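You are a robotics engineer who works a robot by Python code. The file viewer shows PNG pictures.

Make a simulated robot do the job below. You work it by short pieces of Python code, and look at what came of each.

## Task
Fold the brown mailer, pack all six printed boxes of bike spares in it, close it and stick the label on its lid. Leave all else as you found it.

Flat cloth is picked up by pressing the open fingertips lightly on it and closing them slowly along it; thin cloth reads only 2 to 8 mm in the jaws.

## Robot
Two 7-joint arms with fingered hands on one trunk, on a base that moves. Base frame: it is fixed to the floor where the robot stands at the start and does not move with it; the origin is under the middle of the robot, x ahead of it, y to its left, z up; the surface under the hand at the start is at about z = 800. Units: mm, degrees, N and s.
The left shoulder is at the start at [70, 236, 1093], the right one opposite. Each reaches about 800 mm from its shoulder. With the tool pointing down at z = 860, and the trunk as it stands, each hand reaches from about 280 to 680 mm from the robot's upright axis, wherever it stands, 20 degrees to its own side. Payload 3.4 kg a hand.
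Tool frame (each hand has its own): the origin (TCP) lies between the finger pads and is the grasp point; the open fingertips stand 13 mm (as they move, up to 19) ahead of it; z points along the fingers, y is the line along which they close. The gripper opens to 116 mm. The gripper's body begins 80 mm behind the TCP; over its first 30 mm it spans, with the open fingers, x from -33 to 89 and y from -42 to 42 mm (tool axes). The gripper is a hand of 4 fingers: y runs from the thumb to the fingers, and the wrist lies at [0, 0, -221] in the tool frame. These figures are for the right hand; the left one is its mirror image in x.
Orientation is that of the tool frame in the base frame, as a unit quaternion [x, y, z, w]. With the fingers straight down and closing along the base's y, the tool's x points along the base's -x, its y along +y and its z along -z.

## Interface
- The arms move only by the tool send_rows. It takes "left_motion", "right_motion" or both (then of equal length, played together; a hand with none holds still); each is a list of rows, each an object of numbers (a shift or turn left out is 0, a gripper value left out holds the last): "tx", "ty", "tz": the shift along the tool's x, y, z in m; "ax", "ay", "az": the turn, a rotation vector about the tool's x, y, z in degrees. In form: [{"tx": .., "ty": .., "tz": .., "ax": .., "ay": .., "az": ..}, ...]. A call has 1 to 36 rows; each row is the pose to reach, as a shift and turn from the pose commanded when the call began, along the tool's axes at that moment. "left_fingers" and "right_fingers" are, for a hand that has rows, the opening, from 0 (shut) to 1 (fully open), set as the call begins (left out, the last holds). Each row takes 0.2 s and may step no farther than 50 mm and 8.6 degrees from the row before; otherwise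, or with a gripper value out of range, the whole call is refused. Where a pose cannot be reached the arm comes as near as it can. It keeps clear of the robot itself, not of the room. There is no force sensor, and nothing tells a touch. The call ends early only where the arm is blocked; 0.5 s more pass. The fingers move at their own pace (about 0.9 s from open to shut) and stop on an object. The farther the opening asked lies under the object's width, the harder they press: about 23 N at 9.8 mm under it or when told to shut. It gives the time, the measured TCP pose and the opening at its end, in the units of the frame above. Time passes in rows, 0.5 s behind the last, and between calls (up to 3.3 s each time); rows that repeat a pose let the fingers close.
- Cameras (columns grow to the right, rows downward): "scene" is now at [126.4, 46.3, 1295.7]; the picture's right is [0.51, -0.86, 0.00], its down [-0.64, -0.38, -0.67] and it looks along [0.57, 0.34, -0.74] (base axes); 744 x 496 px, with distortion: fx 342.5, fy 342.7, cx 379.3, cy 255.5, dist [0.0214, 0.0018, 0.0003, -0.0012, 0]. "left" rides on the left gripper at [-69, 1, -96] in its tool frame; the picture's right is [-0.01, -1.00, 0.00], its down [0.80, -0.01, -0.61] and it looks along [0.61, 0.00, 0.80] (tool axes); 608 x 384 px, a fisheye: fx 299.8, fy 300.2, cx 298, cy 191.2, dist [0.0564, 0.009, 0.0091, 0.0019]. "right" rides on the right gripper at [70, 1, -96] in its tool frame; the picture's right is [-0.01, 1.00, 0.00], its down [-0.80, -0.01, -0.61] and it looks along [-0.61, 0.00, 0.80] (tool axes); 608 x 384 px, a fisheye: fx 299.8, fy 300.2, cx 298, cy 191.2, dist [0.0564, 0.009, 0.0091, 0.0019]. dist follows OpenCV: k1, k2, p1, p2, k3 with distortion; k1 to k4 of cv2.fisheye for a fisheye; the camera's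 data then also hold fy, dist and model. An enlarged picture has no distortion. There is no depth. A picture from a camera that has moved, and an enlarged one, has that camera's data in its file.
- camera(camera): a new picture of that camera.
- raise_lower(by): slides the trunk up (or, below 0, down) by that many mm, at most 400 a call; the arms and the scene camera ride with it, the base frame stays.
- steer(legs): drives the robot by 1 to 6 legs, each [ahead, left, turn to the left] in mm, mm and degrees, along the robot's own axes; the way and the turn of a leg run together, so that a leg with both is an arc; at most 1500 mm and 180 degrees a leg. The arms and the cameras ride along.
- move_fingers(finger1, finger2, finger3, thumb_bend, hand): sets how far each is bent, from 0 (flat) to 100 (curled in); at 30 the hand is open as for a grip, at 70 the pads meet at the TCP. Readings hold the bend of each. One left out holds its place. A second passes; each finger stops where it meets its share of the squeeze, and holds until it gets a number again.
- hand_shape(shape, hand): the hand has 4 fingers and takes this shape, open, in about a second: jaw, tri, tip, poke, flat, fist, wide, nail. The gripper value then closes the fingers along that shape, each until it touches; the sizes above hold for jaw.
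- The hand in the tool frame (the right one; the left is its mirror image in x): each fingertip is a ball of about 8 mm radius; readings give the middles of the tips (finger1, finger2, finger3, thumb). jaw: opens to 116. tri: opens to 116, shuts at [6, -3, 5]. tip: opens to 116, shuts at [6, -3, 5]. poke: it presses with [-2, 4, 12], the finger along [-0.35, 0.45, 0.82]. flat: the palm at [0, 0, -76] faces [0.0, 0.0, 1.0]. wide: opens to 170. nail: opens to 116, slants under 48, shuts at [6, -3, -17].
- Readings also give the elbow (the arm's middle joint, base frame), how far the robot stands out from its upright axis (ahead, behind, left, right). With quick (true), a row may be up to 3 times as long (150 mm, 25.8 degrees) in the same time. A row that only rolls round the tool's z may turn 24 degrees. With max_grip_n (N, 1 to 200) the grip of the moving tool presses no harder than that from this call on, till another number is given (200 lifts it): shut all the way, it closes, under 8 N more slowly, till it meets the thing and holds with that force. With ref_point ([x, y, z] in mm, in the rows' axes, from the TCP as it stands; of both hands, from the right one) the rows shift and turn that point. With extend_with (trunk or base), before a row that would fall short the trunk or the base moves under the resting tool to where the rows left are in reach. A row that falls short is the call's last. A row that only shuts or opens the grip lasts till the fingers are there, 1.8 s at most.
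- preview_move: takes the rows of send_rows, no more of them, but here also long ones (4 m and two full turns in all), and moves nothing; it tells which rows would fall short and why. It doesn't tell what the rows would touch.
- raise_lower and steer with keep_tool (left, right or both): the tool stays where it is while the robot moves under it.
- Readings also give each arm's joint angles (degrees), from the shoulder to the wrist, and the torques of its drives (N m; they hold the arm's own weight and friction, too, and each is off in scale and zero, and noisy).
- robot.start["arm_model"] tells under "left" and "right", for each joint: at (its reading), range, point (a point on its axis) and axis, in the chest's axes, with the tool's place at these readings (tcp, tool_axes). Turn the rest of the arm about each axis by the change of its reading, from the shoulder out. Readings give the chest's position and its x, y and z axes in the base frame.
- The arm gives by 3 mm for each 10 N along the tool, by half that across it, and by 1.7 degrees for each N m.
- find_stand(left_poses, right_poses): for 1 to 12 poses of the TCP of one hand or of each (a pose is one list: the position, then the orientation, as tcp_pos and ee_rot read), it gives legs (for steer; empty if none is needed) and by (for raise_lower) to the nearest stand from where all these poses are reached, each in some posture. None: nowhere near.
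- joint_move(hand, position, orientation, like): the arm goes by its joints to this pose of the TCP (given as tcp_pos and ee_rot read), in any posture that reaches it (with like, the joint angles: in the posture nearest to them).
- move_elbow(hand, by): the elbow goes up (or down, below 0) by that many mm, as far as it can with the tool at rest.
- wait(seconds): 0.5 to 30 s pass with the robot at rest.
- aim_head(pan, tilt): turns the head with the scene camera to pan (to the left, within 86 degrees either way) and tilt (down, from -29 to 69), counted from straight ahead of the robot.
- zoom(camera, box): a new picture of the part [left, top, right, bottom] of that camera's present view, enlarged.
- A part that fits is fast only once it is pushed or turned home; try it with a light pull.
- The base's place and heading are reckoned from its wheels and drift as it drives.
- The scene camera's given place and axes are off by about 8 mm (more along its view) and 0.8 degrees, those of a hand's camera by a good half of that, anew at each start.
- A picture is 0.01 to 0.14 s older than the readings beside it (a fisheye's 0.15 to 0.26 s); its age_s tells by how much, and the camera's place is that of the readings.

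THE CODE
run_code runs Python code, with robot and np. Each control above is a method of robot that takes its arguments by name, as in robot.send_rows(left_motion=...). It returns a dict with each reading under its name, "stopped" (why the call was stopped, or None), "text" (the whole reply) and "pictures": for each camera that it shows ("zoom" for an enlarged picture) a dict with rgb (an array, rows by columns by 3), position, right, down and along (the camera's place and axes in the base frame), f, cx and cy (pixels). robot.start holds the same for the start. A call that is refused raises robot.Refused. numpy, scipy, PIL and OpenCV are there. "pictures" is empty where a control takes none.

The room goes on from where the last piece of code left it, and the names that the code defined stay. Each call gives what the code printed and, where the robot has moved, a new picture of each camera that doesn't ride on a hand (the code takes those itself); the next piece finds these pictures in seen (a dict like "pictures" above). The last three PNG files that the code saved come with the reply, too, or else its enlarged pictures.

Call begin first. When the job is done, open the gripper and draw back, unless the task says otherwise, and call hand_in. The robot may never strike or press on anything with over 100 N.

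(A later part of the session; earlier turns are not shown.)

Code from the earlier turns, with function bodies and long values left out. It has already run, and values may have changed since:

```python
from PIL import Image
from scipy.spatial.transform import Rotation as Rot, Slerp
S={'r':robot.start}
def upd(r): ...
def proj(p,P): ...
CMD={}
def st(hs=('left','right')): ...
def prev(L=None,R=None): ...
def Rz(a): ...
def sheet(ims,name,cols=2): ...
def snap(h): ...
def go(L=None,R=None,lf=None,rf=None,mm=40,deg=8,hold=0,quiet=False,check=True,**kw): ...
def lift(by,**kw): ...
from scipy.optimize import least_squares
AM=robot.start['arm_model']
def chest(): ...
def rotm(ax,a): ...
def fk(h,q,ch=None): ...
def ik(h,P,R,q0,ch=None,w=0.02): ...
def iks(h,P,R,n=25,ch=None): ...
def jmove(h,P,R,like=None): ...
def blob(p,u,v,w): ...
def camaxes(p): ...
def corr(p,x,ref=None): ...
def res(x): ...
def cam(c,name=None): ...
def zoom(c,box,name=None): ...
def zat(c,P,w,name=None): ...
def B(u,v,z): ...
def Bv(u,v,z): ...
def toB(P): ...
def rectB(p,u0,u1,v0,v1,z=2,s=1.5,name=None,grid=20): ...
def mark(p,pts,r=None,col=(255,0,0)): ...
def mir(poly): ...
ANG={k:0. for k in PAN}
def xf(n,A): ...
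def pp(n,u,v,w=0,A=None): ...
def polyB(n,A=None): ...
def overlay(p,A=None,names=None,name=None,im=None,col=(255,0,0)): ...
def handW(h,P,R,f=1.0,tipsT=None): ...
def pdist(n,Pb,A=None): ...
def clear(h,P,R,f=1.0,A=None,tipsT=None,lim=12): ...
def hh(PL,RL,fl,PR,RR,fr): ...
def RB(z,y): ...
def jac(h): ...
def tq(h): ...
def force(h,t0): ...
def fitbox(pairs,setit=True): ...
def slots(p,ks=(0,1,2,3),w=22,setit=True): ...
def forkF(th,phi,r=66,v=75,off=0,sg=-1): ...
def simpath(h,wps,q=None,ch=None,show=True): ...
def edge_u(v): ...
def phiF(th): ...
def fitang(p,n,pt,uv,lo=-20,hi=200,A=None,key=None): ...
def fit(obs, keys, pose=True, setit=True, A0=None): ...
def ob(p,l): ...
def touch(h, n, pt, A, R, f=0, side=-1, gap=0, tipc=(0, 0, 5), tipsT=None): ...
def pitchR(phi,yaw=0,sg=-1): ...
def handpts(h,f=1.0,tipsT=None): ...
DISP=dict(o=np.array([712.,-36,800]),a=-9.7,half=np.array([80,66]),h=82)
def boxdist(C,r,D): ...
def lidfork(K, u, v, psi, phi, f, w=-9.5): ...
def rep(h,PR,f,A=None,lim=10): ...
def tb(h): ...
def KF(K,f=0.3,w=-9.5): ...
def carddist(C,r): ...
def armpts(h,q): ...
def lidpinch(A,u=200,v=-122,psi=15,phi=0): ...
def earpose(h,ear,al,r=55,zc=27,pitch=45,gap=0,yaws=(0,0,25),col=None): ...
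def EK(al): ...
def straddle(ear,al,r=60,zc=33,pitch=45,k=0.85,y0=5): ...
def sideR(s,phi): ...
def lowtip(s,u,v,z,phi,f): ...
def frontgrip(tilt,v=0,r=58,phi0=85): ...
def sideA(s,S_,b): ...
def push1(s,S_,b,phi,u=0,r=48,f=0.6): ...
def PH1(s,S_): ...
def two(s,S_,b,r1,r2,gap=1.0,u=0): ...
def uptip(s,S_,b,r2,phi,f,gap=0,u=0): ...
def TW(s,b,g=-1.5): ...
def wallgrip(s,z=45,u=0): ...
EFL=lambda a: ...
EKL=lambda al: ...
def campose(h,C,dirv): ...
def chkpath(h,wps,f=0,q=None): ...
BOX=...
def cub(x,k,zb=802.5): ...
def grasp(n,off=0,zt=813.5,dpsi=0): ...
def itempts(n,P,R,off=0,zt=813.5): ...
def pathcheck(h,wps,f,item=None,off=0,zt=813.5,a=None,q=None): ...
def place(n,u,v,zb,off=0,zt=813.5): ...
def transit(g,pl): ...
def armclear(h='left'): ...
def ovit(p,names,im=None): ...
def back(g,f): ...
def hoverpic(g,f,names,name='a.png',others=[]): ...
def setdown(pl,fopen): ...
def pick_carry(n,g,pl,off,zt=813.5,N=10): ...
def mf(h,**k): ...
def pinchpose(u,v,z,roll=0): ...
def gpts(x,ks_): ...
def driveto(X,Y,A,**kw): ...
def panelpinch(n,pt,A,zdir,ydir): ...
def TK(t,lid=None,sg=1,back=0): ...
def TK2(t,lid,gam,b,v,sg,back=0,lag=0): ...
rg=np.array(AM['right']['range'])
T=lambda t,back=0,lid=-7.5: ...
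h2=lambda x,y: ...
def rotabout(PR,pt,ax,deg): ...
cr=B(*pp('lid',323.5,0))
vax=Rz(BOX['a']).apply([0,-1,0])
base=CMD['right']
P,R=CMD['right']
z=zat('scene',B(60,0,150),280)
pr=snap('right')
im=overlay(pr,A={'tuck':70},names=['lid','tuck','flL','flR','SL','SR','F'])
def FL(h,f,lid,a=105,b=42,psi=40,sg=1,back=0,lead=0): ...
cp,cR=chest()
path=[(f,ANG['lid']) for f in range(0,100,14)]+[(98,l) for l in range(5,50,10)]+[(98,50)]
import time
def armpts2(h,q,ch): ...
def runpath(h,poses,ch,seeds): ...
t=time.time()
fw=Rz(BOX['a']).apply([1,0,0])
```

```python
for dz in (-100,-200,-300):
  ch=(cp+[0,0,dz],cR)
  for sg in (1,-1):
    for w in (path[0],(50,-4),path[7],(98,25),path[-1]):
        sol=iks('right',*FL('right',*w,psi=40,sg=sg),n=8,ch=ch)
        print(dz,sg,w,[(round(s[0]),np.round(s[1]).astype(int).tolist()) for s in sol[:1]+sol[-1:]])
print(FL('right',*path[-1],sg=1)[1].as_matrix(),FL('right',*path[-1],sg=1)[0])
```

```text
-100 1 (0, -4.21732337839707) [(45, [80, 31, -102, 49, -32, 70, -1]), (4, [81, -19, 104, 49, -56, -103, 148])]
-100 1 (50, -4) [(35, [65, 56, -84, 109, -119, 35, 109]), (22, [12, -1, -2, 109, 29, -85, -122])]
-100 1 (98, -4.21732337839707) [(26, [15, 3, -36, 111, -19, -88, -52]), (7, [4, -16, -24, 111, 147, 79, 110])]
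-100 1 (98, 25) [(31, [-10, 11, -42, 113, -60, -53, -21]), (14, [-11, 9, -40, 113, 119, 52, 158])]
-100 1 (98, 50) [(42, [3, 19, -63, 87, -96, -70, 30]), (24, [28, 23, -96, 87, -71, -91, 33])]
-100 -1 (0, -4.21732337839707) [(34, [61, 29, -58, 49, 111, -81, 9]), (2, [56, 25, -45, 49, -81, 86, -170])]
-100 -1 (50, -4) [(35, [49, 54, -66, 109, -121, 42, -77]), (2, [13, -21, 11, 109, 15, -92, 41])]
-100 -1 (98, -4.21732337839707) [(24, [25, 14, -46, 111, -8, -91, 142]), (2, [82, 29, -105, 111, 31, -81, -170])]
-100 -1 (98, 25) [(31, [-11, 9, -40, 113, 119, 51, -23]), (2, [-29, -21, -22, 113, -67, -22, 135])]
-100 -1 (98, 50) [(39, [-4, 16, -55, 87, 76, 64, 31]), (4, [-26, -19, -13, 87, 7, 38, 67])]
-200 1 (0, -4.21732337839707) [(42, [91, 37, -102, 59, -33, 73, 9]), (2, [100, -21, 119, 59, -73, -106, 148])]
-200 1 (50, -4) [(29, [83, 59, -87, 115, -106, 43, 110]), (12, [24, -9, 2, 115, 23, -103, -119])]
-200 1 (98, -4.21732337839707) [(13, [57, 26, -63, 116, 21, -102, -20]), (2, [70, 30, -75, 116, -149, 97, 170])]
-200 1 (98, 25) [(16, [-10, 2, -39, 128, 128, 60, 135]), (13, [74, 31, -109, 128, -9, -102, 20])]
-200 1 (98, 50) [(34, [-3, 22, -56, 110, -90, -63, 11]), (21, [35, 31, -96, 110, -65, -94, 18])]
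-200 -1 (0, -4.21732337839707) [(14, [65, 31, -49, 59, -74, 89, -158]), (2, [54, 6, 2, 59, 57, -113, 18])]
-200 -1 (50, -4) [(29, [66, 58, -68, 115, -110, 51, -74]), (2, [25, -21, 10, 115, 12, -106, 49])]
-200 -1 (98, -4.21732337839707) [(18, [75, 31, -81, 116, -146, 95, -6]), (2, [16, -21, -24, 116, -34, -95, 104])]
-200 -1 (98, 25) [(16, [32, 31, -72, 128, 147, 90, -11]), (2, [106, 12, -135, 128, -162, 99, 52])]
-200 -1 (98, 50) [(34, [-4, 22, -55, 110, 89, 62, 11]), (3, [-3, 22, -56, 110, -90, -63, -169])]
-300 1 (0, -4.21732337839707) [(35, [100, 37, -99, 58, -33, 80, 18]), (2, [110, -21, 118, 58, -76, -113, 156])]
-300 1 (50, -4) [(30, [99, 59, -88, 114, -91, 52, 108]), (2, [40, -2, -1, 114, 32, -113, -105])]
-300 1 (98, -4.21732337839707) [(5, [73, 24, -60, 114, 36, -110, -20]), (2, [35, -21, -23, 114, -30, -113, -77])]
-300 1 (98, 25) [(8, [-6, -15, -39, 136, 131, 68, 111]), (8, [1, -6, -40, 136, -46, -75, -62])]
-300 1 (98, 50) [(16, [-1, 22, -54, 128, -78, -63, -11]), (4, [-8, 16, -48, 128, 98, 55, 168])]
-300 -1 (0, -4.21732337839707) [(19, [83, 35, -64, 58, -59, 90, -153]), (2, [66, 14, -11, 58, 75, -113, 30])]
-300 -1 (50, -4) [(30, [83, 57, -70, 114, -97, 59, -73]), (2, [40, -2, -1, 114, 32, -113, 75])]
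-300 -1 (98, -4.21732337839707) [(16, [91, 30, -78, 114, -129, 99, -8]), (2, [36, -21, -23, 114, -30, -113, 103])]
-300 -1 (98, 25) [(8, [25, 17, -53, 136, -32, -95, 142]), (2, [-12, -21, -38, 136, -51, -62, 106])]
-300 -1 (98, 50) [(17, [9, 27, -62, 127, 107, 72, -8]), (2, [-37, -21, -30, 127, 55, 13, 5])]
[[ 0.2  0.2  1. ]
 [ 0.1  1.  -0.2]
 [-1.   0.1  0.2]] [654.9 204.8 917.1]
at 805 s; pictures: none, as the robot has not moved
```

```python
def ikb(h,P,R,q0,ch,w=0.05,k=1.0):
    rg=np.array(AM[h]['range']);Rt=R.as_matrix();q0=np.clip(q0,rg[:,0]+2.1,rg[:,1]-2.1)
    def f(q):
        p,M,_=fk(h,q,ch);m=np.minimum(q-rg[:,0],rg[:,1]-q)
        return np.r_[p-P,200*Rot.from_matrix(M@Rt.T).as_rotvec(),w*(q-q0),0.06*k*np.maximum(0,35-m)]
    s=least_squares(f,q0,bounds=(rg[:,0]+2,rg[:,1]-2),max_nfev=40)
    return s.x,np.linalg.norm(s.fun[:6])
def runpath(h,poses,ch,seeds):
    out=[]
    for q in seeds:
        qs=[];em=0;cd=999;zl=9999
        for PR in poses:
            q,e=ikb(h,*PR,q,ch);em=max(em,e);qs.append(q)
            if e>4: break
            C,r=armpts2(h,q,ch);cd=min(cd,carddist(C,r),boxdist(C,r,DISP));zl=min(zl,(C[:,2]-r).min())
        qs=np.array(qs);mm_=min((qs-rg[:,0]).min(),(rg[:,1]-qs).min())
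        if em<3: out.append((round(mm_),round(np.abs(np.diff(qs,axis=0)).max()),round(cd),round(zl-800),qs))
    return sorted(out,key=lambda a:-a[0])
l0=ANG['lid']
path=[(f,l0) for f in (0,8,16,24)]+[(f,l0+(f-24)/74*22) for f in np.linspace(32,98,9)]+[(98,l) for l in (26,34,42,50)]
t=time.time()
def flip(q): 
    q=q.copy();q[4]=(q[4]+360)%360-180;q[5]*=-1;q[6]=(q[6]+360)%360-180;return q
for dz in (-100,-180):
  ch=(cp+[0,0,dz],cR)
  for h in ('right',):
   for psi in (20,40,55):
    for sg in (1,-1):
        poses=[FL(h,*w,psi=psi,sg=sg) for w in path]
        seeds=[s[1] for s in iks(h,*poses[0],n=5,ch=ch)[:1]]
        seeds+=[flip(s) for s in seeds]
        for b in runpath(h,poses,ch,seeds): print(dz,h,psi,sg,b[:4],*[np.round(b[4][i]).astype(int) for i in (0,7,12,-1)])
print(time.time()-t)
```

```text
-100 right 20 1 (20, 25, 138, -32) [ 63  25 -73  30 -36  84 -12] [ 42  60 -81 115 -38 -24   7] [ 25  28 -79 105 -58 -80   9] [ 18  10 -82  57 -98 -95  48]
-100 right 55 1 (8, 21, 224, 100) [  78   30  -89   55  120  -73 -164] [ 74  53 -94 115  47 -49 -49] [ 57  34 -91 119   5 -88   6] [  38   29 -104  102  -50  -91   27]
-180 right 20 1 (14, 17, 138, -32) [ 76  37 -91  50 -21  76  -5] [  81   65 -111  126  -25  -30   11] [ 52  31 -99 119 -38 -98  10] [ 27  22 -91  84 -89 -97  32]
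-180 right 40 1 (3, 27, 204, 42) [  83   37  -90   57  138  -74 -169] [ 72  62 -87 126  38 -42 -43] [ 53  34 -85 126 -12 -96   0] [ 31  30 -93 106 -68 -91  20]
-180 right 55 1 (12, 19, 193, 100) [  86   33  -88   60  122  -79 -158] [ 89  55 -96 120  61 -53 -51] [ 80  34 -98 126  24 -92  12] [  58   30 -115  118  -35 -103   26]
-180 right 55 -1 (2, 22, 203, 65) [ 76  31 -68  60 106 -86  25] [ 67  53 -72 120  56 -63 122] [ 35  26 -58 126  -3 -98 157] [-15  14 -43 118 -75 -50 170]
8.47085452079773
at 805 s; pictures: none, as the robot has not moved
```

```python
for a,b,psi in ((105,42,40),(105,42,45),(100,45,45),(100,45,50),(110,45,35),(95,45,55)):
    for f,l in ((98,20),(98,50)):
        PR=FL('right',f,l,a,b,psi,1,lead=5);A={'flR':f,'flL':f,'lid':l}
        c=clear('right',*PR,0.03,A,lim=14);c.pop('flR',0)
        PL=FL('left',f,l,a,b,psi,1,lead=5)
        print(a,b,psi,f,l,c,'hh %.0f'%hh(*PL,0.03,*PR,0.03),'wrist',np.round(toB(PR[0]+PR[1].apply([0,0,-221]))))
```

```text
105 42 40 98 20 {'table': 121.0, 'tuck': (9.9, 30)} hh 51 wrist [-196.  -74.  249.]
105 42 40 98 50 {'table': 8.3, 'F': (-3.7, 20), 'tuck': (9.9, 30), 'eFR': (-3.1, 20), 'SR': (-6.3, 20), 'TR': (-4.0, 20), 'IR': (0.1, 20)} hh 51 wrist [-243.  -74.   86.]
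105 42 45 98 20 {'table': 132.2, 'tuck': (2.7, 29)} hh 57 wrist [-189.  -77.  266.]
105 42 45 98 50 {'table': 18.2, 'F': (-0.1, 20), 'tuck': (2.7, 29), 'eFR': (1.6, 20), 'SR': (-0.7, 20), 'TR': (0.6, 21), 'IR': (4.2, 20)} hh 57 wrist [-245.  -77.  105.]
100 45 45 98 20 {'table': 126.5, 'tuck': (6.7, 48)} hh 57 wrist [-190.  -76.  261.]
100 45 45 98 50 {'table': 12.7, 'F': (-4.0, 20), 'tuck': (6.7, 48), 'eFR': (-3.2, 20), 'SR': (-6.2, 20), 'TR': (-3.7, 20), 'IR': (-0.4, 15)} hh 57 wrist [-244.  -76.  100.]
100 45 50 98 20 {'table': 135.5, 'tuck': (-1.0, 48)} hh 63 wrist [-181.  -80.  278.]
100 45 50 98 50 {'table': 23.1, 'F': (-0.0, 20), 'tuck': (-1.0, 48), 'eFR': (1.4, 14), 'SR': (-0.8, 14), 'TR': (-0.8, 14), 'IR': (0.7, 15)} hh 63 wrist [-244.  -80.  119.]
110 45 35 98 20 {'table': 113.7, 'tuck': (13.6, 30)} hh 45 wrist [-207.  -71.  234.]
110 45 35 98 50 {'table': 0.2, 'F': (-6.8, 20), 'tuck': (13.6, 30), 'eFR': (-6.2, 20), 'SR': (-6.0, 20), 'TR': (-4.6, 21), 'IR': (0.6, 20)} hh 45 wrist [-245.  -71.   68.]
95 45 55 98 20 {'table': 131.7, 'tuck': (-8.3, 48)} hh 70 wrist [-169.  -83.  290.]
95 45 55 98 50 {'table': 30.9, 'F': (2.6, 20), 'tuck': (-8.3, 48), 'eFR': (-0.6, 15), 'SR': (-2.2, 14), 'TR': (-2.2, 14), 'IR': (-1.6, 16)} hh 70 wrist [-240.  -83.  135.]
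at 805 s; pictures: none, as the robot has not moved
```

```python
res=[]
for a in (100,106,112):
  for b in (32,38,44):
    for psi in (35,40,45):
        f,l=93,45
        PR=FL('right',f,l,a,b,psi,1,lead=4);A={'flR':f,'flL':f,'lid':l}
        c=clear('right',*PR,0.03,A,lim=40);c.pop('flR',0)
        c2=clear('right',*PR,0.25,A,lim=40);c2.pop('flR',0)
        res.append((min(v[0] if isinstance(v,tuple) else v-15 for v in c.values()),a,b,psi,{k:c[k] for k in c if k in('table','tuck','lid','SR','F')},{k:c2[k] for k in c2 if k in('tuck','SR')}))
for r in sorted(res,key=lambda r:-r[0])[:8]: print(r)
```

```text
(9.8, 100, 44, 45, {'table': 30.6, 'F': (13.6, 19), 'lid': (19.9, 28), 'tuck': (9.8, 48), 'SR': (11.1, 15)}, {'tuck': (9.8, 48), 'SR': (12.0, 17)})
(9.399999999999999, 106, 44, 40, {'table': 24.4, 'F': (12.2, 19), 'lid': (21.1, 28), 'tuck': (12.4, 30), 'SR': (11.8, 20)}, {'tuck': (12.2, 30), 'SR': (13.9, 19)})
(9.3, 100, 38, 40, {'table': 24.3, 'F': (10.0, 67), 'lid': (15.1, 28), 'tuck': (12.1, 48), 'SR': (9.7, 19)}, {'tuck': (12.1, 48), 'SR': (10.5, 19)})
(9.1, 106, 38, 40, {'table': 28.6, 'F': (13.7, 67), 'lid': (15.1, 28), 'tuck': (9.1, 30), 'SR': (14.7, 19)}, {'tuck': (8.8, 30), 'SR': (15.5, 19)})
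(8.1, 112, 44, 40, {'table': 28.7, 'F': (17.2, 19), 'lid': (21.1, 28), 'tuck': (8.1, 30), 'SR': (16.2, 20)}, {'tuck': (8.1, 30), 'SR': (18.2, 20)})
(8.0, 112, 38, 35, {'table': 23.0, 'F': (11.0, 67), 'lid': (16.4, 28), 'tuck': (10.4, 30), 'SR': (13.6, 19)}, {'tuck': (10.4, 30), 'SR': (14.4, 19)})
(6.3, 112, 32, 35, {'table': 27.2, 'F': (6.3, 67), 'lid': (10.5, 28), 'tuck': (7.1, 30), 'SR': (16.1, 19)}, {'tuck': (6.9, 30), 'SR': (16.6, 19)})
(6.2, 106, 44, 45, {'table': 35.0, 'F': (18.3, 19), 'lid': (19.9, 28), 'tuck': (6.2, 30), 'SR': (15.4, 15)}, {'tuck': (5.9, 30), 'SR': (16.1, 17)})
at 805 s; pictures: none, as the robot has not moved
```

```python
def ik6(h,P,R,q0,ch,q3):
    Rt=R.as_matrix()
    def full(x): return np.r_[x[:2],q3,x[2:]]
    def f(x):
        p,M,_=fk(h,full(x),ch);return np.r_[p-P,200*Rot.from_matrix(M@Rt.T).as_rotvec()]
    s=least_squares(f,np.r_[q0[:2],q0[3:]],method='lm',max_nfev=200)
    q=full(s.x);q[4:]=(q[4:]+180)%360-180
    return q,np.linalg.norm(s.fun)
def marg(q): return min((q-rg[:,0]).min(),(rg[:,1]-q).min())
FP=dict(a=104,b=42,psi=42,sg=1)
path=[(f,l0) for f in (0,12,24)]+[(f,l0+(f-24)/69*20) for f in np.linspace(36,93,6)]+[(93,l) for l in (26,36,45)]
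for dz in (-100,):
    ch=(cp+[0,0,dz],cR);h='right'
    for w in path:
        PR=FL(h,*w,**FP,lead=min(4,w[0]));row=[]
        q=np.array([70,40,-130,90,-30,60,0.])
        for q3 in range(-130,-29,20):
            q,e=ik6(h,*PR,q,ch,q3)
            qq=q if q[5]<0 else flip(q)
            row.append('%4d,%3d|%4d,%4d,%4d'%(qq[0],qq[1],*qq[4:]) if e<1 else ' '*23)
        print('%3d %3d q4=%3d'%(*w,q[3]),'  '.join(row))
```

```text
0  -4 q4= 49   91, 26| 172, -65, 170    83, 30| 153, -67, 178    74, 31| 135, -71,-176    66, 30| 118, -77,-171    58, 26| 101, -84,-169    52, 19|  83, -91,-168
 12  -4 q4= 74   98, 38| 165, -41,-174    86, 43| 143, -45,-162    73, 45| 126, -51,-154    61, 43| 112, -58,-149    49, 38|  98, -67,-146    40, 29|  82, -78,-146
 24  -4 q4= 89  101, 44| 152, -26,-154    87, 49| 127, -32,-139    72, 51| 112, -39,-131    58, 49| 100, -48,-128    44, 44|  89, -57,-127    33, 34|  75, -70,-129
 36   0 q4=104  102, 50|  97, -11, -96    86, 55|  87, -21, -95    70, 57|  81, -30, -96    53, 55|  76, -38, -99    38, 50|  70, -47,-103    24, 38|  62, -60,-110
 47   2 q4=114  100, 51|  26, -20, -20    83, 56|  38, -26, -42    66, 58|  43, -32, -56    48, 56|  45, -38, -66    32, 51|  46, -45, -77    17, 38|  43, -56, -91
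 58   5 q4=120   97, 48|   8, -39,   3    80, 54|  13, -41, -14    61, 56|  17, -43, -28    43, 54|  19, -47, -41    25, 48|  21, -51, -55     9, 33|  21, -57, -76
 70   9 q4=123   94, 40|   3, -58,  16    75, 48|   2, -58,   0    56, 50|   2, -59, -12    37, 48|   1, -59, -25    19, 40|   0, -60, -42     1, 22|   0, -60, -67
 81  12 q4=122   91, 31|   4, -75,  28    71, 40|  -1, -75,  11    52, 42|  -7, -74,  -2    32, 40| -12, -71, -16    12, 31| -17, -67, -34    -6,  8| -22, -58, -61
 93  15 q4=117   89, 20|  10, -88,  40    68, 31|  -3, -89,  20    48, 34| -14, -87,   5    28, 31| -24, -82,  -9     7, 20| -34, -72, -27   -13, -5| -43, -53, -53
 93  26 q4=114   77, 20|  -7, -98,  40    57, 30| -23, -93,  22    38, 33| -34, -85,   9    18, 30| -44, -75,  -2    -1, 20| -53, -61, -15   -20, -3| -62, -37, -34
 93  36 q4=106   66, 19| -23,-104,  41    48, 28| -40, -94,  26    30, 31| -52, -84,  16    11, 28| -63, -71,   8    -6, 19| -75, -55,   1   -23,  0| -93, -31,  -1
 93  45 q4= 96   58, 16| -34,-107,  43    41, 25| -53, -96,  31    25, 28| -67, -84,  24     8, 25| -80, -71,  20    -7, 16| -95, -55,  20   -21,  0|-121, -36,  28
at 805 s; pictures: none, as the robot has not moved
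```

```python
lift(-100);st()
APP={h:FL(h,10,l0,**FP,lead=2,back=80) for h in('left','right')}
QA={}
for h in APP:
    q,e=ik(h,*APP[h],np.array([61,43,-70,60,112,-58,-149.]));QA[h]=q;print(h,np.round(APP[h][0]),np.round(q),e)
def jpath(h,qs,n=8,f=0.4,show=True):
    out=[]
    for a,b in zip(qs[:-1],qs[1:]):
        for s in np.linspace(0,1,n+1)[1:]:
            q=np.array(a)+(np.array(b)-a)*s;P,M,pts=fk(h,q);R=Rot.from_matrix(M);out.append((P,R))
            if show:
                C,r=handW(h,P,R,f);Ca,ra=armpts(h,q)
                print(np.round(P),'z',np.round(M[:,2],1),clear(h,P,R,f,lim=50),'card %.0f %.0f'%(carddist(C,r),carddist(Ca,ra)),'disp %.0f'%boxdist(C,r,DISP))
    return out
for h in APP:
    print(h);jpath(h,[np.array(S['r'][h+'_joint angles']),QA[h]])
```

```text
None {} [225.0, 366.1, 1273.8]
left [423.7 395.3 888.5] err [0. 0. 0.] 0.0 deg open 115.2 J [51.0, 33.1, -101.5, 136.9, 43.9, -93.1, 21.5] elb [539.7, 675.2, 1117.0]
right [634.3 154.2 984.5] err [0. 0. 0.] 0.0 deg open 46.7 J [-4.0, 66.3, -37.1, 121.1, 29.8, 5.8, 29.7] elb [219.1, -122.5, 1146.6]
left [ 808.  519. 1042.] [  62.   59.  -64.   75.  122.  -73. -159.] 0.0035748658502961802
right [ 743.   81. 1042.] [  65.   49.  -66.   73.  118.  -71. -155.] 0.0020040954487481797
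left
[462. 408. 875.] z [-0.1  0.1 -1. ] {'table': 58.8} card 239 101 disp 346
[502. 420. 871.] z [-0.2  0.1 -1. ] {'table': 54.0} card 212 104 disp 341
[544. 430. 875.] z [-0.3  0.  -1. ] {'table': 53.6, 'F': (26.3, 12), 'eFL': (27.4, 12), 'SL': (31.1, 11), 'TL': (34.0, 11), 'IL': (34.8, 11)} card 186 96 disp 342
[589. 439. 888.] z [-0.3 -0.1 -0.9] {'table': 63.2, 'F': (-7.0, 16), 'eFL': (-6.6, 16), 'SL': (-4.9, 15), 'TL': (-2.1, 15), 'IL': (-0.3, 15)} card 161 78 disp 351
[639. 449. 911.] z [-0.3 -0.2 -0.9] {'table': 85.4, 'F': (29.3, 6), 'eFL': (5.5, 17), 'SL': (3.4, 17), 'TL': (3.4, 17), 'IL': (5.5, 17)} card 112 56 disp 368
[694. 463. 944.] z [-0.3 -0.4 -0.9] {'table': 113.1, 'tuck': (42.8, 70), 'flL': (45.3, 11), 'SL': (42.7, 17), 'TL': (42.7, 17), 'IL': (45.2, 17)} card 70 42 disp 392
[751. 485. 988.] z [-0.2 -0.6 -0.8] {'table': 155.5, 'flL': (7.5, 12)} card 57 56 disp 437
[ 808.  519. 1042.] z [-0.  -0.7 -0.7] {'table': 214.4, 'flL': (39.3, 17)} card 87 79 disp 497
right
[671. 117. 956.] z [ 0.8  0.5 -0.4] {'table': 111.4} card 515 635 disp 40
[698.  86. 934.] z [ 0.8  0.4 -0.5] {'table': 92.5, 'flR': (34.5, 28)} card 542 641 disp 19
[716.  66. 920.] z [ 0.7  0.4 -0.6] {'table': 80.0, 'flR': (30.1, 28)} card 557 647 disp 5
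[729.  56. 918.] z [ 0.6  0.4 -0.7] {'table': 80.2, 'flR': (28.8, 27)} card 565 654 disp 1
[737.  55. 928.] z [ 0.5  0.4 -0.7] {'table': 93.2, 'flR': (21.7, 28)} card 571 662 disp 11
[742.  61. 952.] z [ 0.4  0.5 -0.8] {'table': 119.4, 'flR': (14.4, 28)} card 565 665 disp 38
[745.  70. 990.] z [ 0.3  0.6 -0.7] {'table': 159.5, 'flR': (18.8, 28)} card 553 665 disp 80
[ 743.   81. 1042.] z [ 0.2  0.7 -0.7] {'table': 214.4, 'flR': (40.9, 39)} card 544 665 disp 138
at 807 s; pictures: scene
```

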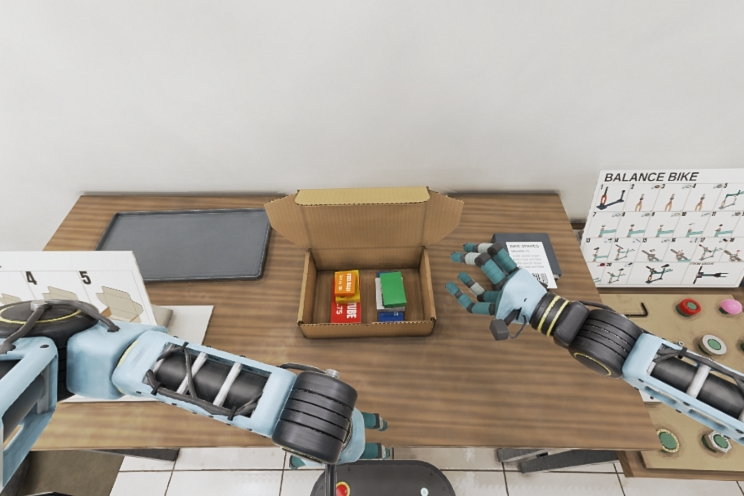

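```python
from scipy.interpolate import PchipInterpolator
def route(h,qs,pos,n=16):
    ori=jpath(h,qs,n//(len(qs)-1),show=False);pos=np.array([CMD[h][0]]+list(pos),float)
    pi=PchipInterpolator(np.linspace(0,1,len(pos)),pos)
    return [(pi((i+1)/len(ori)),ori[i][1]) for i in range(len(ori))]
def audit(h,wps,f,A=None,every=1,q=None):
    q=np.array(S['r'][h+'_joint angles'],float) if q is None else q
    for i,(P,R) in enumerate(wps):
        q,e=ik(h,P,R,q);C,r=handW(h,P,R,f);Ca,ra=armpts(h,q)
        if i%every==every-1 or e>1: print(np.round(P),np.round(q),'e%.1f'%e,clear(h,P,R,f,A,lim=30),'card %.0f %.0f'%(carddist(C,r),carddist(Ca,ra)),'disp %.0f %.0f'%(boxdist(C,r,DISP),boxdist(Ca,ra,DISP)))
    return q
RT={}
RT['left']=route('left',[np.array(S['r']['left_joint angles']),QA['left']],[(490,430,970),(580,470,1030),(700,510,1060),APP['left'][0]])
RT['right']=route('right',[np.array(S['r']['right_joint angles']),QA['right']],[(630,110,1010),(650,70,1030),(700,60,1045),APP['right'][0]])
for h in RT:
    RT[h][-1]=APP[h];print(h);audit(h,RT[h],0.4,every=2)
print(prev(L=RT['left'],R=RT['right']))
```

```text
left
[454. 412. 932.] [ 59.  37. -94. 138.  62. -96.   4.] e0.0 {'table': 115.7} card 249 99 disp 362 435
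[490. 430. 970.] [ 64.  43. -86. 135.  78. -97. -16.] e0.0 {'table': 153.4} card 223 118 disp 375 449
[ 532.  450. 1004.] [ 67.  51. -78. 129.  90. -97. -39.] e0.0 {'table': 182.3} card 187 136 disp 396 481
[ 580.  470. 1030.] [ 68.  57. -72. 121.  99. -97. -63.] e0.0 {'table': 205.1} card 145 139 disp 418 527
[ 639.  493. 1050.] [ 67.  60. -67. 109. 105. -96. -87.] e0.0 {'table': 224.5} card 105 132 disp 446 584
[ 700.  510. 1060.] [  66.   60.  -63.   95.  109.  -93. -111.] e0.0 {'table': 229.4} card 59 122 disp 473 637
[ 756.  517. 1056.] [  62.   59.  -59.   84.  112.  -86. -134.] e0.0 {'table': 224.3} card 49 104 disp 489 670
[ 808.  519. 1042.] [  56.   57.  -54.   75.  116.  -76. -157.] e0.0 {'table': 214.4} card 87 73 disp 497 672
right
[631. 132. 998.] [-15.  68. -22. 129.  22.  -9.  26.] e0.0 {'table': 153.1} card 499 634 disp 95 227
[ 630.  110. 1010.] [ -9.  78. -23. 134.  24. -18.  20.] e0.0 {'table': 168.4} card 514 641 disp 104 253
[ 636.   87. 1021.] [  5.  84. -29. 133.  49. -25. -10.] e0.0 {'table': 180.2} card 533 653 disp 106 270
[ 650.   70. 1030.] [ 15.  79. -30. 127.  73. -37. -44.] e0.0 {'table': 192.5} card 549 665 disp 111 280
[ 673.   63. 1040.] [ 26.  70. -32. 117.  84. -54. -71.] e0.0 {'table': 205.1} card 559 665 disp 123 287
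[ 700.   60. 1045.] [ 36.  59. -34. 103.  90. -67. -97.] e0.0 {'table': 212.6} card 558 665 disp 131 282
[ 723.   66. 1045.] [  44.   50.  -36.   89.   95.  -76. -123.] e0.0 {'table': 213.9} card 553 665 disp 132 264
[ 743.   81. 1042.] [  50.   41.  -37.   73.   98.  -84. -151.] e0.0 {'table': 214.4} card 544 665 disp 138 245
every row is in reach
left fingertips at the last pose, as now bent (base frame): [[741.0, 524.0, 1032.0], [745.0, 498.0, 1060.0], [876.0, 506.0, 1049.0], [872.0, 533.0, 1022.0]]
right fingertips at the last pose, as now bent (base frame): [[710.0, 84.0, 1029.0], [722.0, 108.0, 1056.0], [780.0, 86.0, 1051.0], [769.0, 63.0, 1023.0]]
every row is in reach
left fingertips at the last pose, as now bent (base frame): [[741.0, 524.0, 1032.0], [745.0, 498.0, 1060.0], [876.0, 506.0, 1049.0], [872.0, 533.0, 1022.0]]
right fingertips at the last pose, as now bent (base frame): [[710.0, 84.0, 1029.0], [722.0, 108.0, 1056.0], [780.0, 86.0, 1051.0], [769.0, 63.0, 1023.0]]
at 807 s; pictures: scene
```

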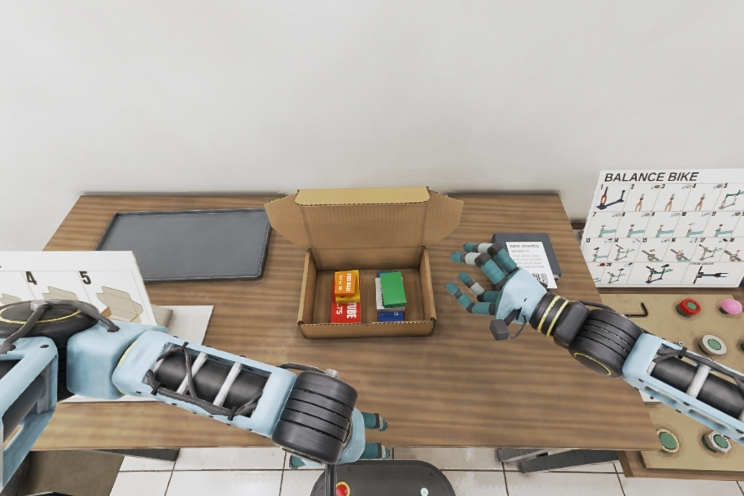

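```python
go(L=RT['left'][:10],R=RT['right'][:10],lf=0.4,rf=0.4,deg=8.4)
print(armclear('left'))
```

```text
left [ 638.9  492.6 1051.7] err [ 0.3 -0.5  1.7] 0.4 deg open 45.7 J [67.4, 60.5, -66.9, 109.8, 104.7, -95.7, -86.5] elb [523.4, 781.3, 1226.9]
right [ 673.4   64.7 1040.7] err [0.6 1.7 1.1] 0.1 deg open 46.7 J [28.4, 71.6, -34.9, 117.7, 84.3, -51.5, -70.7] elb [269.3, -139.5, 1194.3]
136
at 811 s; pictures: scene
```

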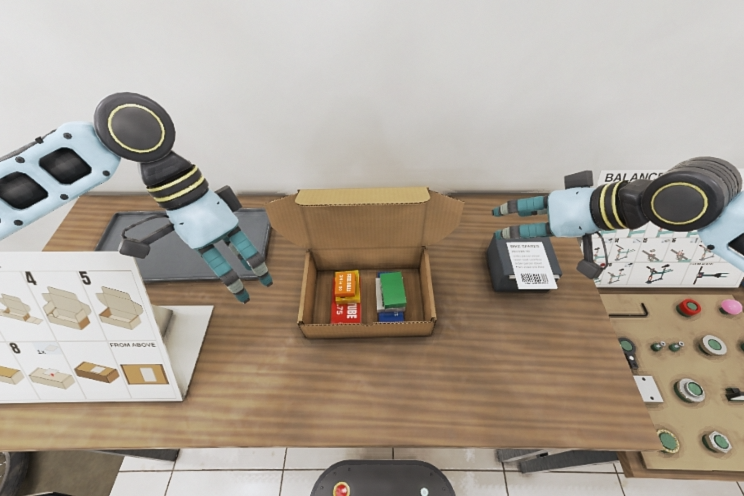

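```python
go(L=RT['left'][10:],R=RT['right'][10:],deg=8.4,hold=1)
pl=snap('left');pr=snap('right')
N=['F','K','lid','tuck','flL','flR','SL','SR']
overlay(pl,names=N).resize((1216,768),Image.LANCZOS).save('a.png')
overlay(pr,names=N).resize((1216,768),Image.LANCZOS).save('b.png')
z=zat('scene',B(60,0,150),330);overlay(z,names=N).resize((1488,1000),Image.LANCZOS).save('c.png')
```

```text
left [ 808.6  518.8 1043.3] err [ 0.2 -0.7  0.9] 0.2 deg open 45.7 J [56.9, 58.3, -55.8, 76.6, 117.2, -74.2, -156.7] elb [514.6, 775.9, 1199.7]
right [ 744.5   81.6 1042.4] err [1.1 0.6 0. ] 0.4 deg open 46.7 J [50.1, 42.4, -39.3, 74.6, 99.8, -81.9, -150.6] elb [395.0, -77.1, 1154.5]
at 816 s; pictures: scene, a.png, b.png, c.png
```

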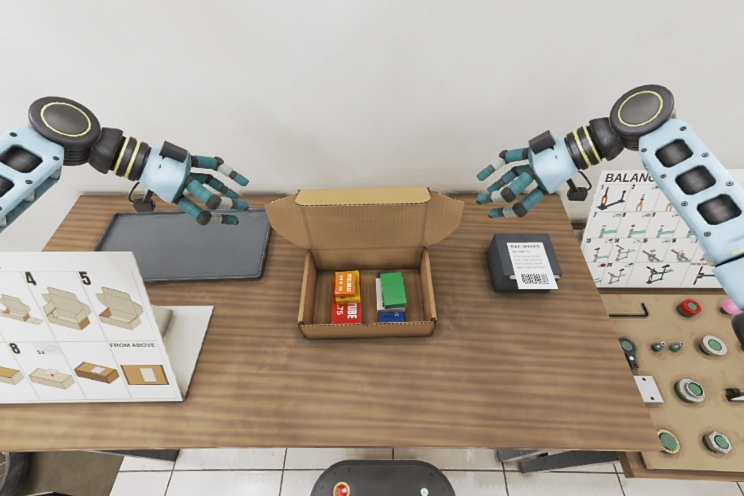

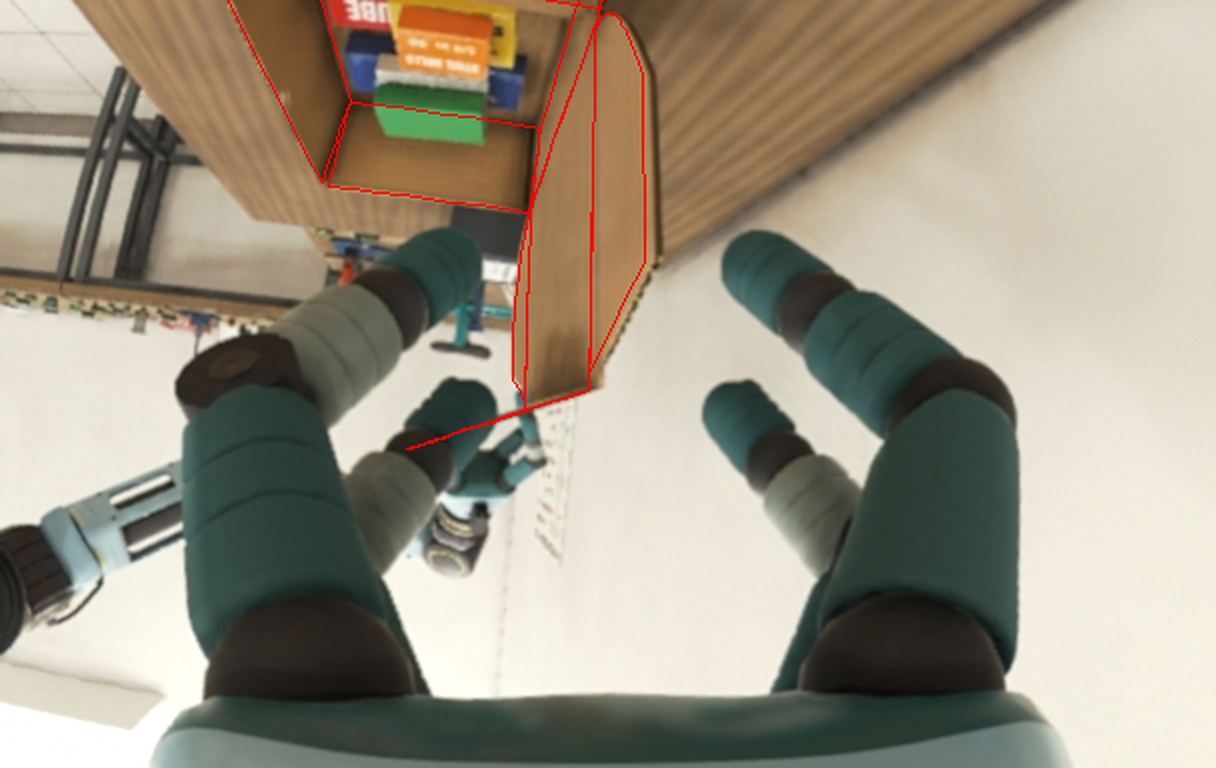

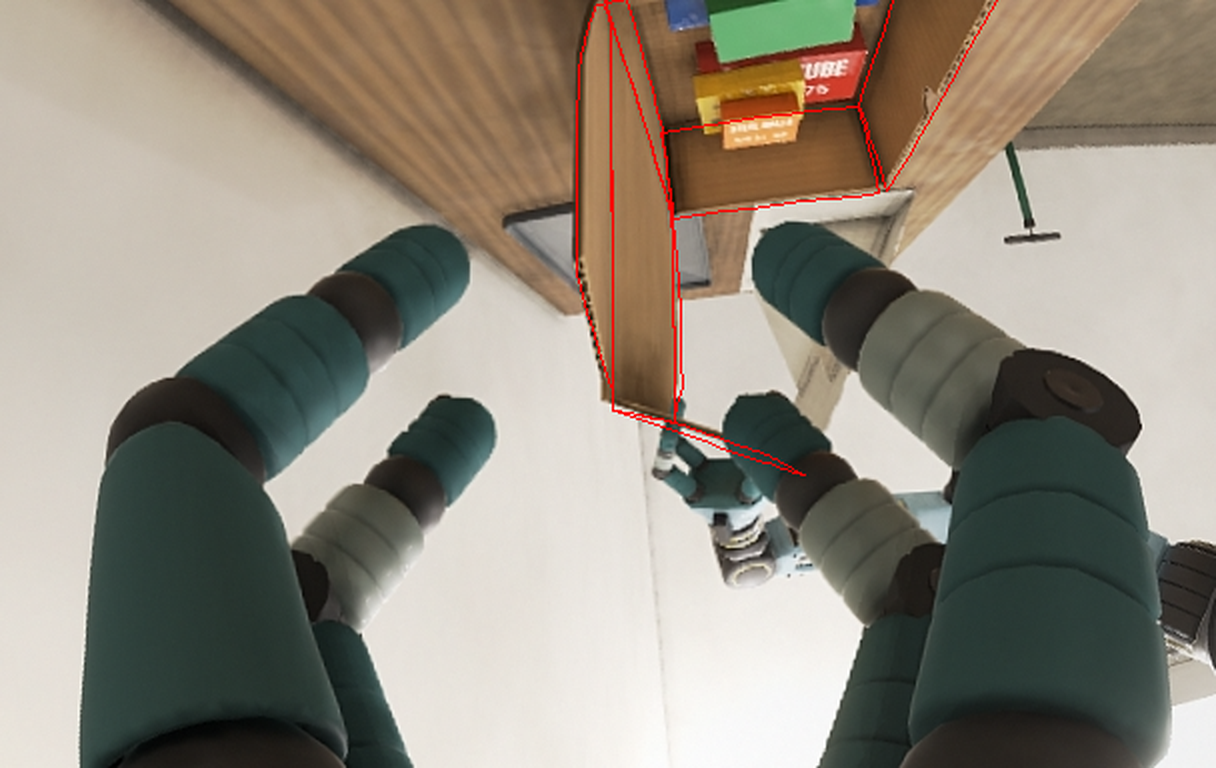

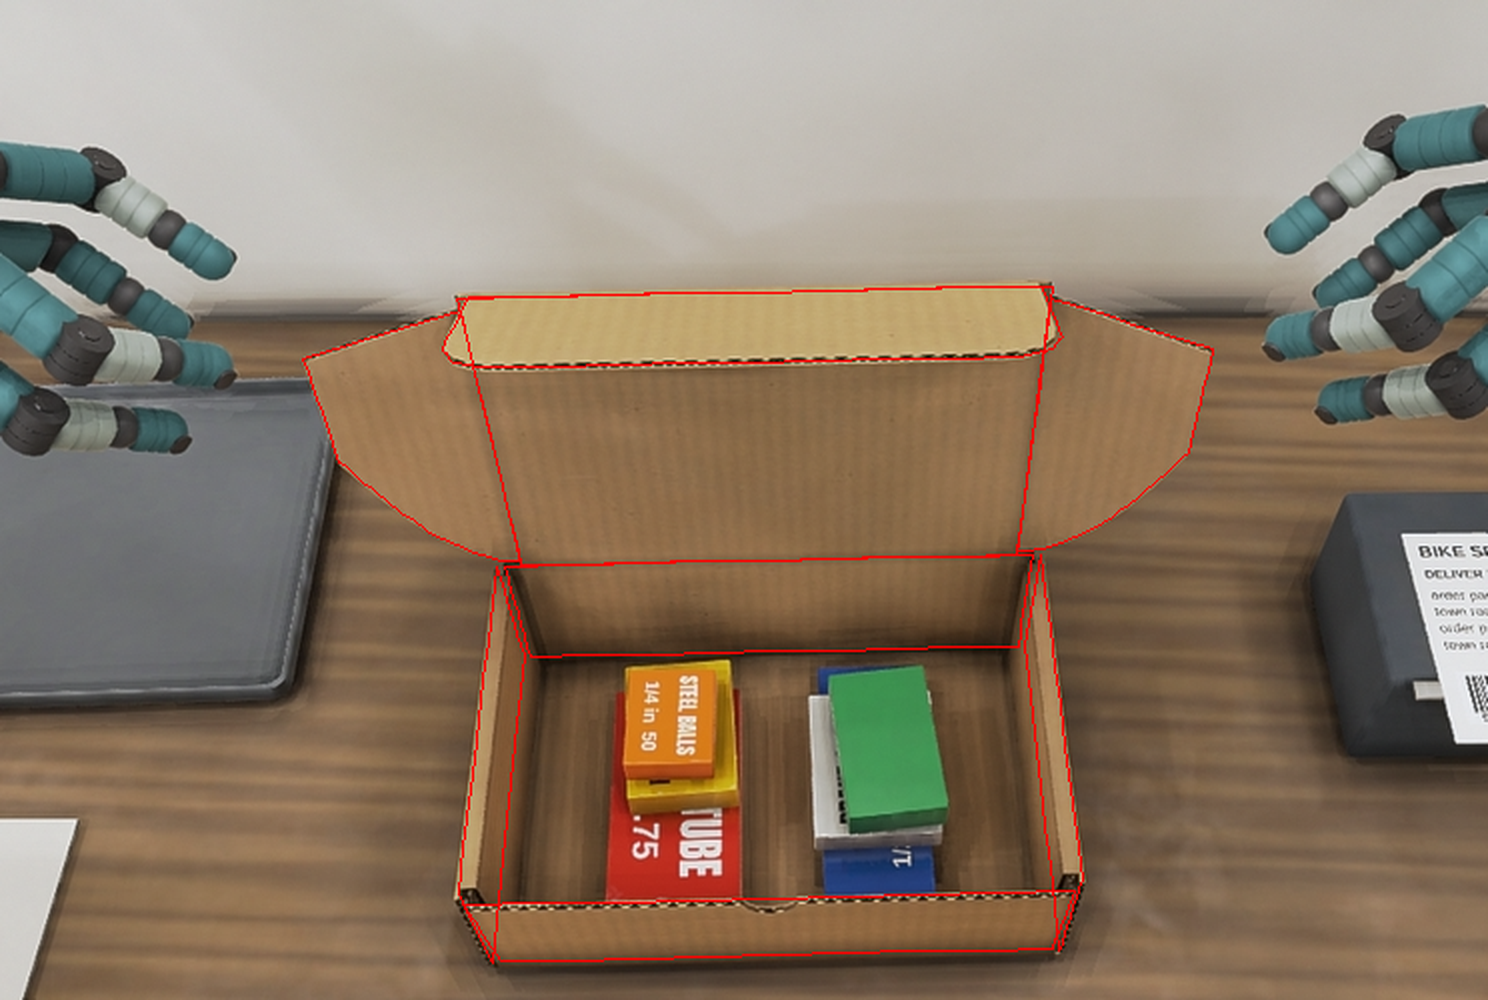

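```python
fit(ob(z,[('F',(-161.5,126.5),h2(459,906)),('F',(-161.5,-126.5),h2(1078,893)),('F',(-82.5,126.5,-1.5),h2(493,964)),('F',(-82.5,-126.5,-1.5),h2(1060,953)),('lid',(161.3,118.5),h2(519,566)),('lid',(161.3,-118.5),h2(1022,554)),('flL',(293,187.5),h2(304,360)),('flR',(293,-187.5),h2(1214,349)),('lid',(323.5,118.5),h2(457,298)),('lid',(323.5,-118.5),h2(1051,285))])
+ob(pl,[('flL',(293,187.5),h2(659,262)),('flL',(233,187.5),h2(653,72)),('lid',(323.5,118.5),h2(600,386))])+ob(pr,[('flR',(293,-187.5),h2(581,260)),('flR',(233,-187.5),h2(580,57)),('lid',(323.5,-118.5),h2(605,399))]),['lid','flL','flR'])
l0=ANG['lid']
def both(w,lead=4,back=0): return dict(L=FL('left',*w,**FP,lead=lead,back=back),R=FL('right',*w,**FP,lead=lead,back=back))
path=[(f,l0) for f in (18,26)]+[(f,l0+(f-26)/67*20) for f in np.linspace(34,93,9)]+[(93,l) for l in (22,28,34,40,45)]
W=[both((10,l0),2)]+[both(w) for w in path]
t=prev(L=[w['L'] for w in W],R=[w['R'] for w in W])
for h,k in (('left','L'),('right','R')): print(h);audit(h,[w[k] for w in W],0.03,A={'flL':180,'flR':180,'lid':-60},every=2)
```

```text
box [697.8 311.9] -8.67 {'lid': -5.2, 'flL': -1.3, 'flR': 4.9} res [2.5 1.7 3.1 4.2 1.4 2.6 3.4 0.3 2.3 1.4 1.5 2.8 2.9 7.  4.5 5.5]
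every row is in reach
left fingertips at the last pose, as now bent (base frame): [[696.0, 396.0, 911.0], [695.0, 399.0, 949.0], [699.0, 462.0, 944.0], [700.0, 458.0, 906.0]]
right fingertips at the last pose, as now bent (base frame): [[671.0, 233.0, 909.0], [670.0, 229.0, 947.0], [654.0, 169.0, 942.0], [657.0, 172.0, 904.0]]
left
[803. 460. 989.] [  52.   56.  -60.   85.  109.  -57. -143.] e0.0 {'table': 162.6} card 70 36 disp 427 603
[786. 457. 989.] [  48.   65.  -63.  104.   90.  -40. -113.] e0.0 {'table': 163.6} card 49 43 disp 422 577
[768. 451. 987.] [ 38.  68. -59. 118.  51. -36. -70.] e0.0 {'table': 161.7} card 71 70 disp 414 542
[752. 444. 984.] [ 25.  62. -52. 127.  16. -48. -40.] e0.0 {'table': 157.3} card 120 110 disp 395 502
[739. 435. 979.] [ 18.  51. -53. 129.  -7. -64. -24.] e0.0 {'table': 152.0} card 160 136 disp 371 457
[729. 424. 974.] [ 15.  39. -56. 125. -25. -78. -14.] e0.0 {'table': 141.7} card 190 147 disp 348 409
[710. 427. 955.] [  9.  40. -63. 120. -49. -73.   2.] e0.0 {'table': 94.9, 'F': (28.2, 67)} card 187 158 disp 343 401
[696. 429. 935.] [  7.  38. -68. 109. -70. -73.  18.] e0.0 {'table': 48.0, 'F': (18.2, 67), 'eFL': (26.3, 67), 'SL': (24.7, 37), 'TL': (24.7, 37), 'IL': (25.1, 39)} card 187 158 disp 340 397
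right
[754. 140. 989.] [  43.   39.  -43.   82.   90.  -67. -136.] e0.0 {'table': 162.6} card 500 625 disp 110 210
[739. 148. 989.] [  35.   46.  -43.  101.   72.  -55. -109.] e0.0 {'table': 163.6} card 484 592 disp 112 218
[723. 158. 987.] [ 24.  46. -40. 115.  44. -52. -81.] e0.0 {'table': 161.7} card 464 553 disp 118 222
[710. 170. 984.] [ 14.  38. -38. 123.  14. -59. -61.] e0.0 {'table': 157.3} card 446 510 disp 128 230
[701. 182. 979.] [  7.  27. -41. 123. -13. -65. -47.] e0.0 {'table': 152.0} card 428 463 disp 134 244
[694. 195. 974.] [  3.  16. -45. 119. -35. -71. -33.] e0.0 {'table': 141.7} card 405 412 disp 145 260
[675. 198. 955.] [ -2.  21. -51. 114. -58. -61. -12.] e0.0 {'table': 94.9, 'F': (28.2, 67)} card 406 413 disp 133 258
[661. 200. 935.] [ -2.  23. -57. 103. -80. -61.  11.] e0.0 {'table': 48.0, 'F': (18.2, 67), 'eFR': (26.3, 67), 'SR': (24.7, 15), 'TR': (24.7, 15), 'IR': (25.1, 17)} card 404 411 disp 126 253
at 816 s; pictures: scene
```

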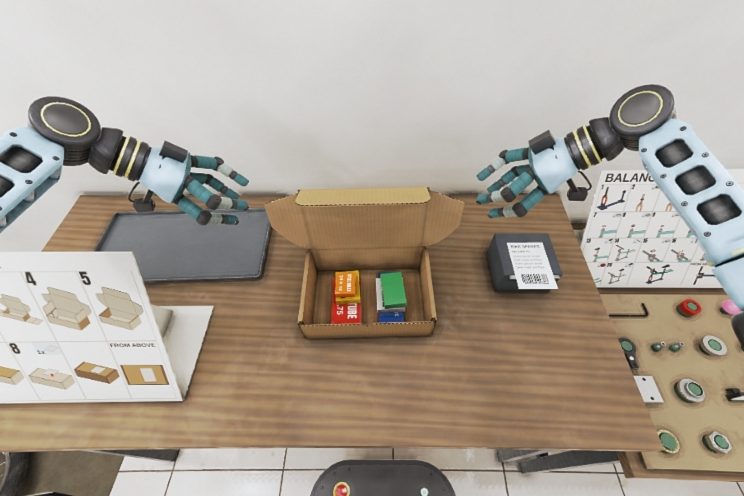

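```python
p=cam('scene');print(proj(p,np.array([[697,659,1070],[552,684,800.]])))
r=upd(robot.move_elbow(hand='left',by=35));st(['left']);print(armclear('left'))
go(**both((10,l0),2,back=30),mm=25)
go(**both((10,l0),2),mm=15,hold=1);print(armclear('left'))
pl=snap('left');pr=snap('right')
sheet([overlay(pl,names=N),overlay(pr,names=N)],'a.png',2)
```

```text
[[127.1 252.8]
 [181.9 401.6]]
left [ 808.7  519.1 1043.1] err [ 0.3 -0.4  0.7] 0.4 deg open 45.7 J [70.1, 61.2, -76.5, 76.3, 127.8, -68.1, -161.1] elb [521.6, 782.4, 1230.9]
90
left [ 809.8  481.  1008.4] err [-0.1 -1.3  0.1] 0.4 deg open 45.7 J [67.2, 55.0, -77.1, 73.6, 126.0, -64.6, -160.7] elb [538.4, 762.8, 1214.0]
right [ 755.3  115.2 1006.9] err [ 1.3 -0.7 -1.4] 0.4 deg open 46.7 J [48.9, 36.8, -41.8, 71.1, 96.6, -78.1, -151.3] elb [404.0, -56.3, 1144.5]
left [810.5 460.  988.4] err [ 1.5 -0.4  0.5] 0.3 deg open 45.7 J [68.2, 52.3, -81.1, 72.8, 127.1, -61.0, -160.9] elb [545.2, 747.5, 1210.2]
right [760.9 137.7 987.1] err [ 1.2  0.6 -0.8] 0.3 deg open 46.7 J [48.3, 34.0, -43.1, 70.1, 94.8, -75.8, -150.9] elb [411.6, -48.4, 1129.3]
48
at 820 s; pictures: scene, a.png
```

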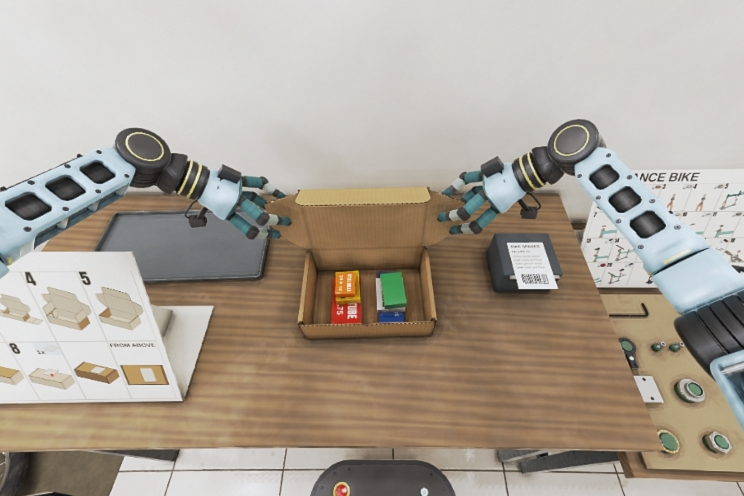

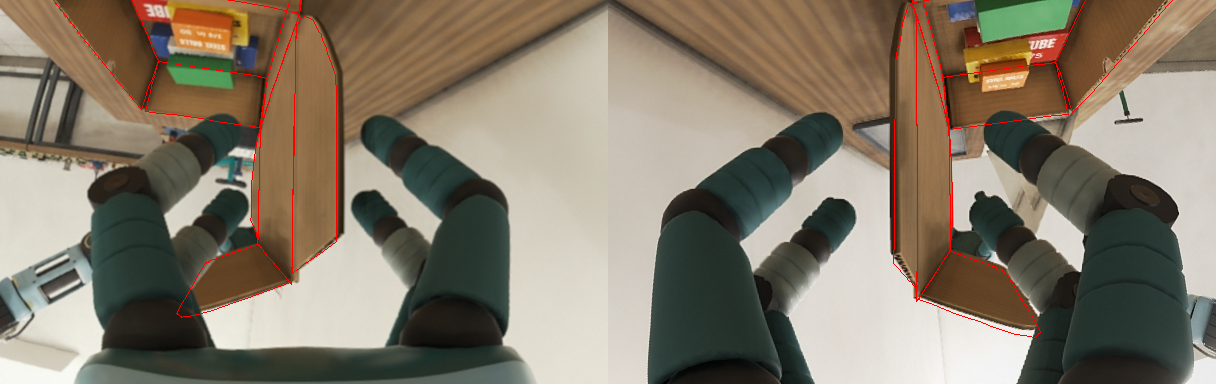

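```python
go(**both((10,l0),2),lf=0.0,rf=0.0,hold=3)
def run(ws,lead=4,**k):
    W=[both(w,lead) for w in ws];go(L=[w['L'] for w in W],R=[w['R'] for w in W],**k)
run(path[:3],deg=5,quiet=True);print(armclear('left'))
run(path[3:6],deg=5,hold=1);print(armclear('left'),path[5])
def look(A,w=330,c=(60,0,150)):
    global pl,pr,z
    pl=snap('left');pr=snap('right')
    sheet([overlay(pl,A,names=N),overlay(pr,A,names=N)],'a.png',2)
    z=zat('scene',B(*c),w);overlay(z,A,names=N).resize((1488,1000),Image.LANCZOS).save('c.png')
look({'flL':path[5][0],'flR':path[5][0],'lid':path[5][1]})
```

```text
left [810.1 458.4 987.1] err [ 1.1 -2.  -0.8] 0.4 deg open 9.1 J [68.1, 52.2, -81.1, 72.8, 127.1, -60.9, -161.0] elb [544.0, 749.2, 1204.9]
right [761.1 137.  986.8] err [ 1.4 -0.1 -1.1] 0.3 deg open 0.5 J [48.3, 34.0, -43.1, 70.1, 94.8, -75.7, -151.0] elb [411.6, -48.4, 1129.3]
51
left [759.7 448.2 986.6] err [0.  0.3 0.9] 0.2 deg open 9.1 J [63.4, 69.9, -89.8, 124.1, 26.7, -36.1, -36.0] elb [483.2, 809.9, 1219.3]
right [716.9 164.7 986.6] err [0.6 1.  0.9] 0.3 deg open 0.6 J [23.1, 46.0, -43.0, 120.1, 29.7, -53.5, -65.9] elb [311.6, -76.1, 1093.3]
95 (np.float64(56.125), np.float64(3.7516864802320207))
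at 828 s; pictures: scene, a.png, c.png
```

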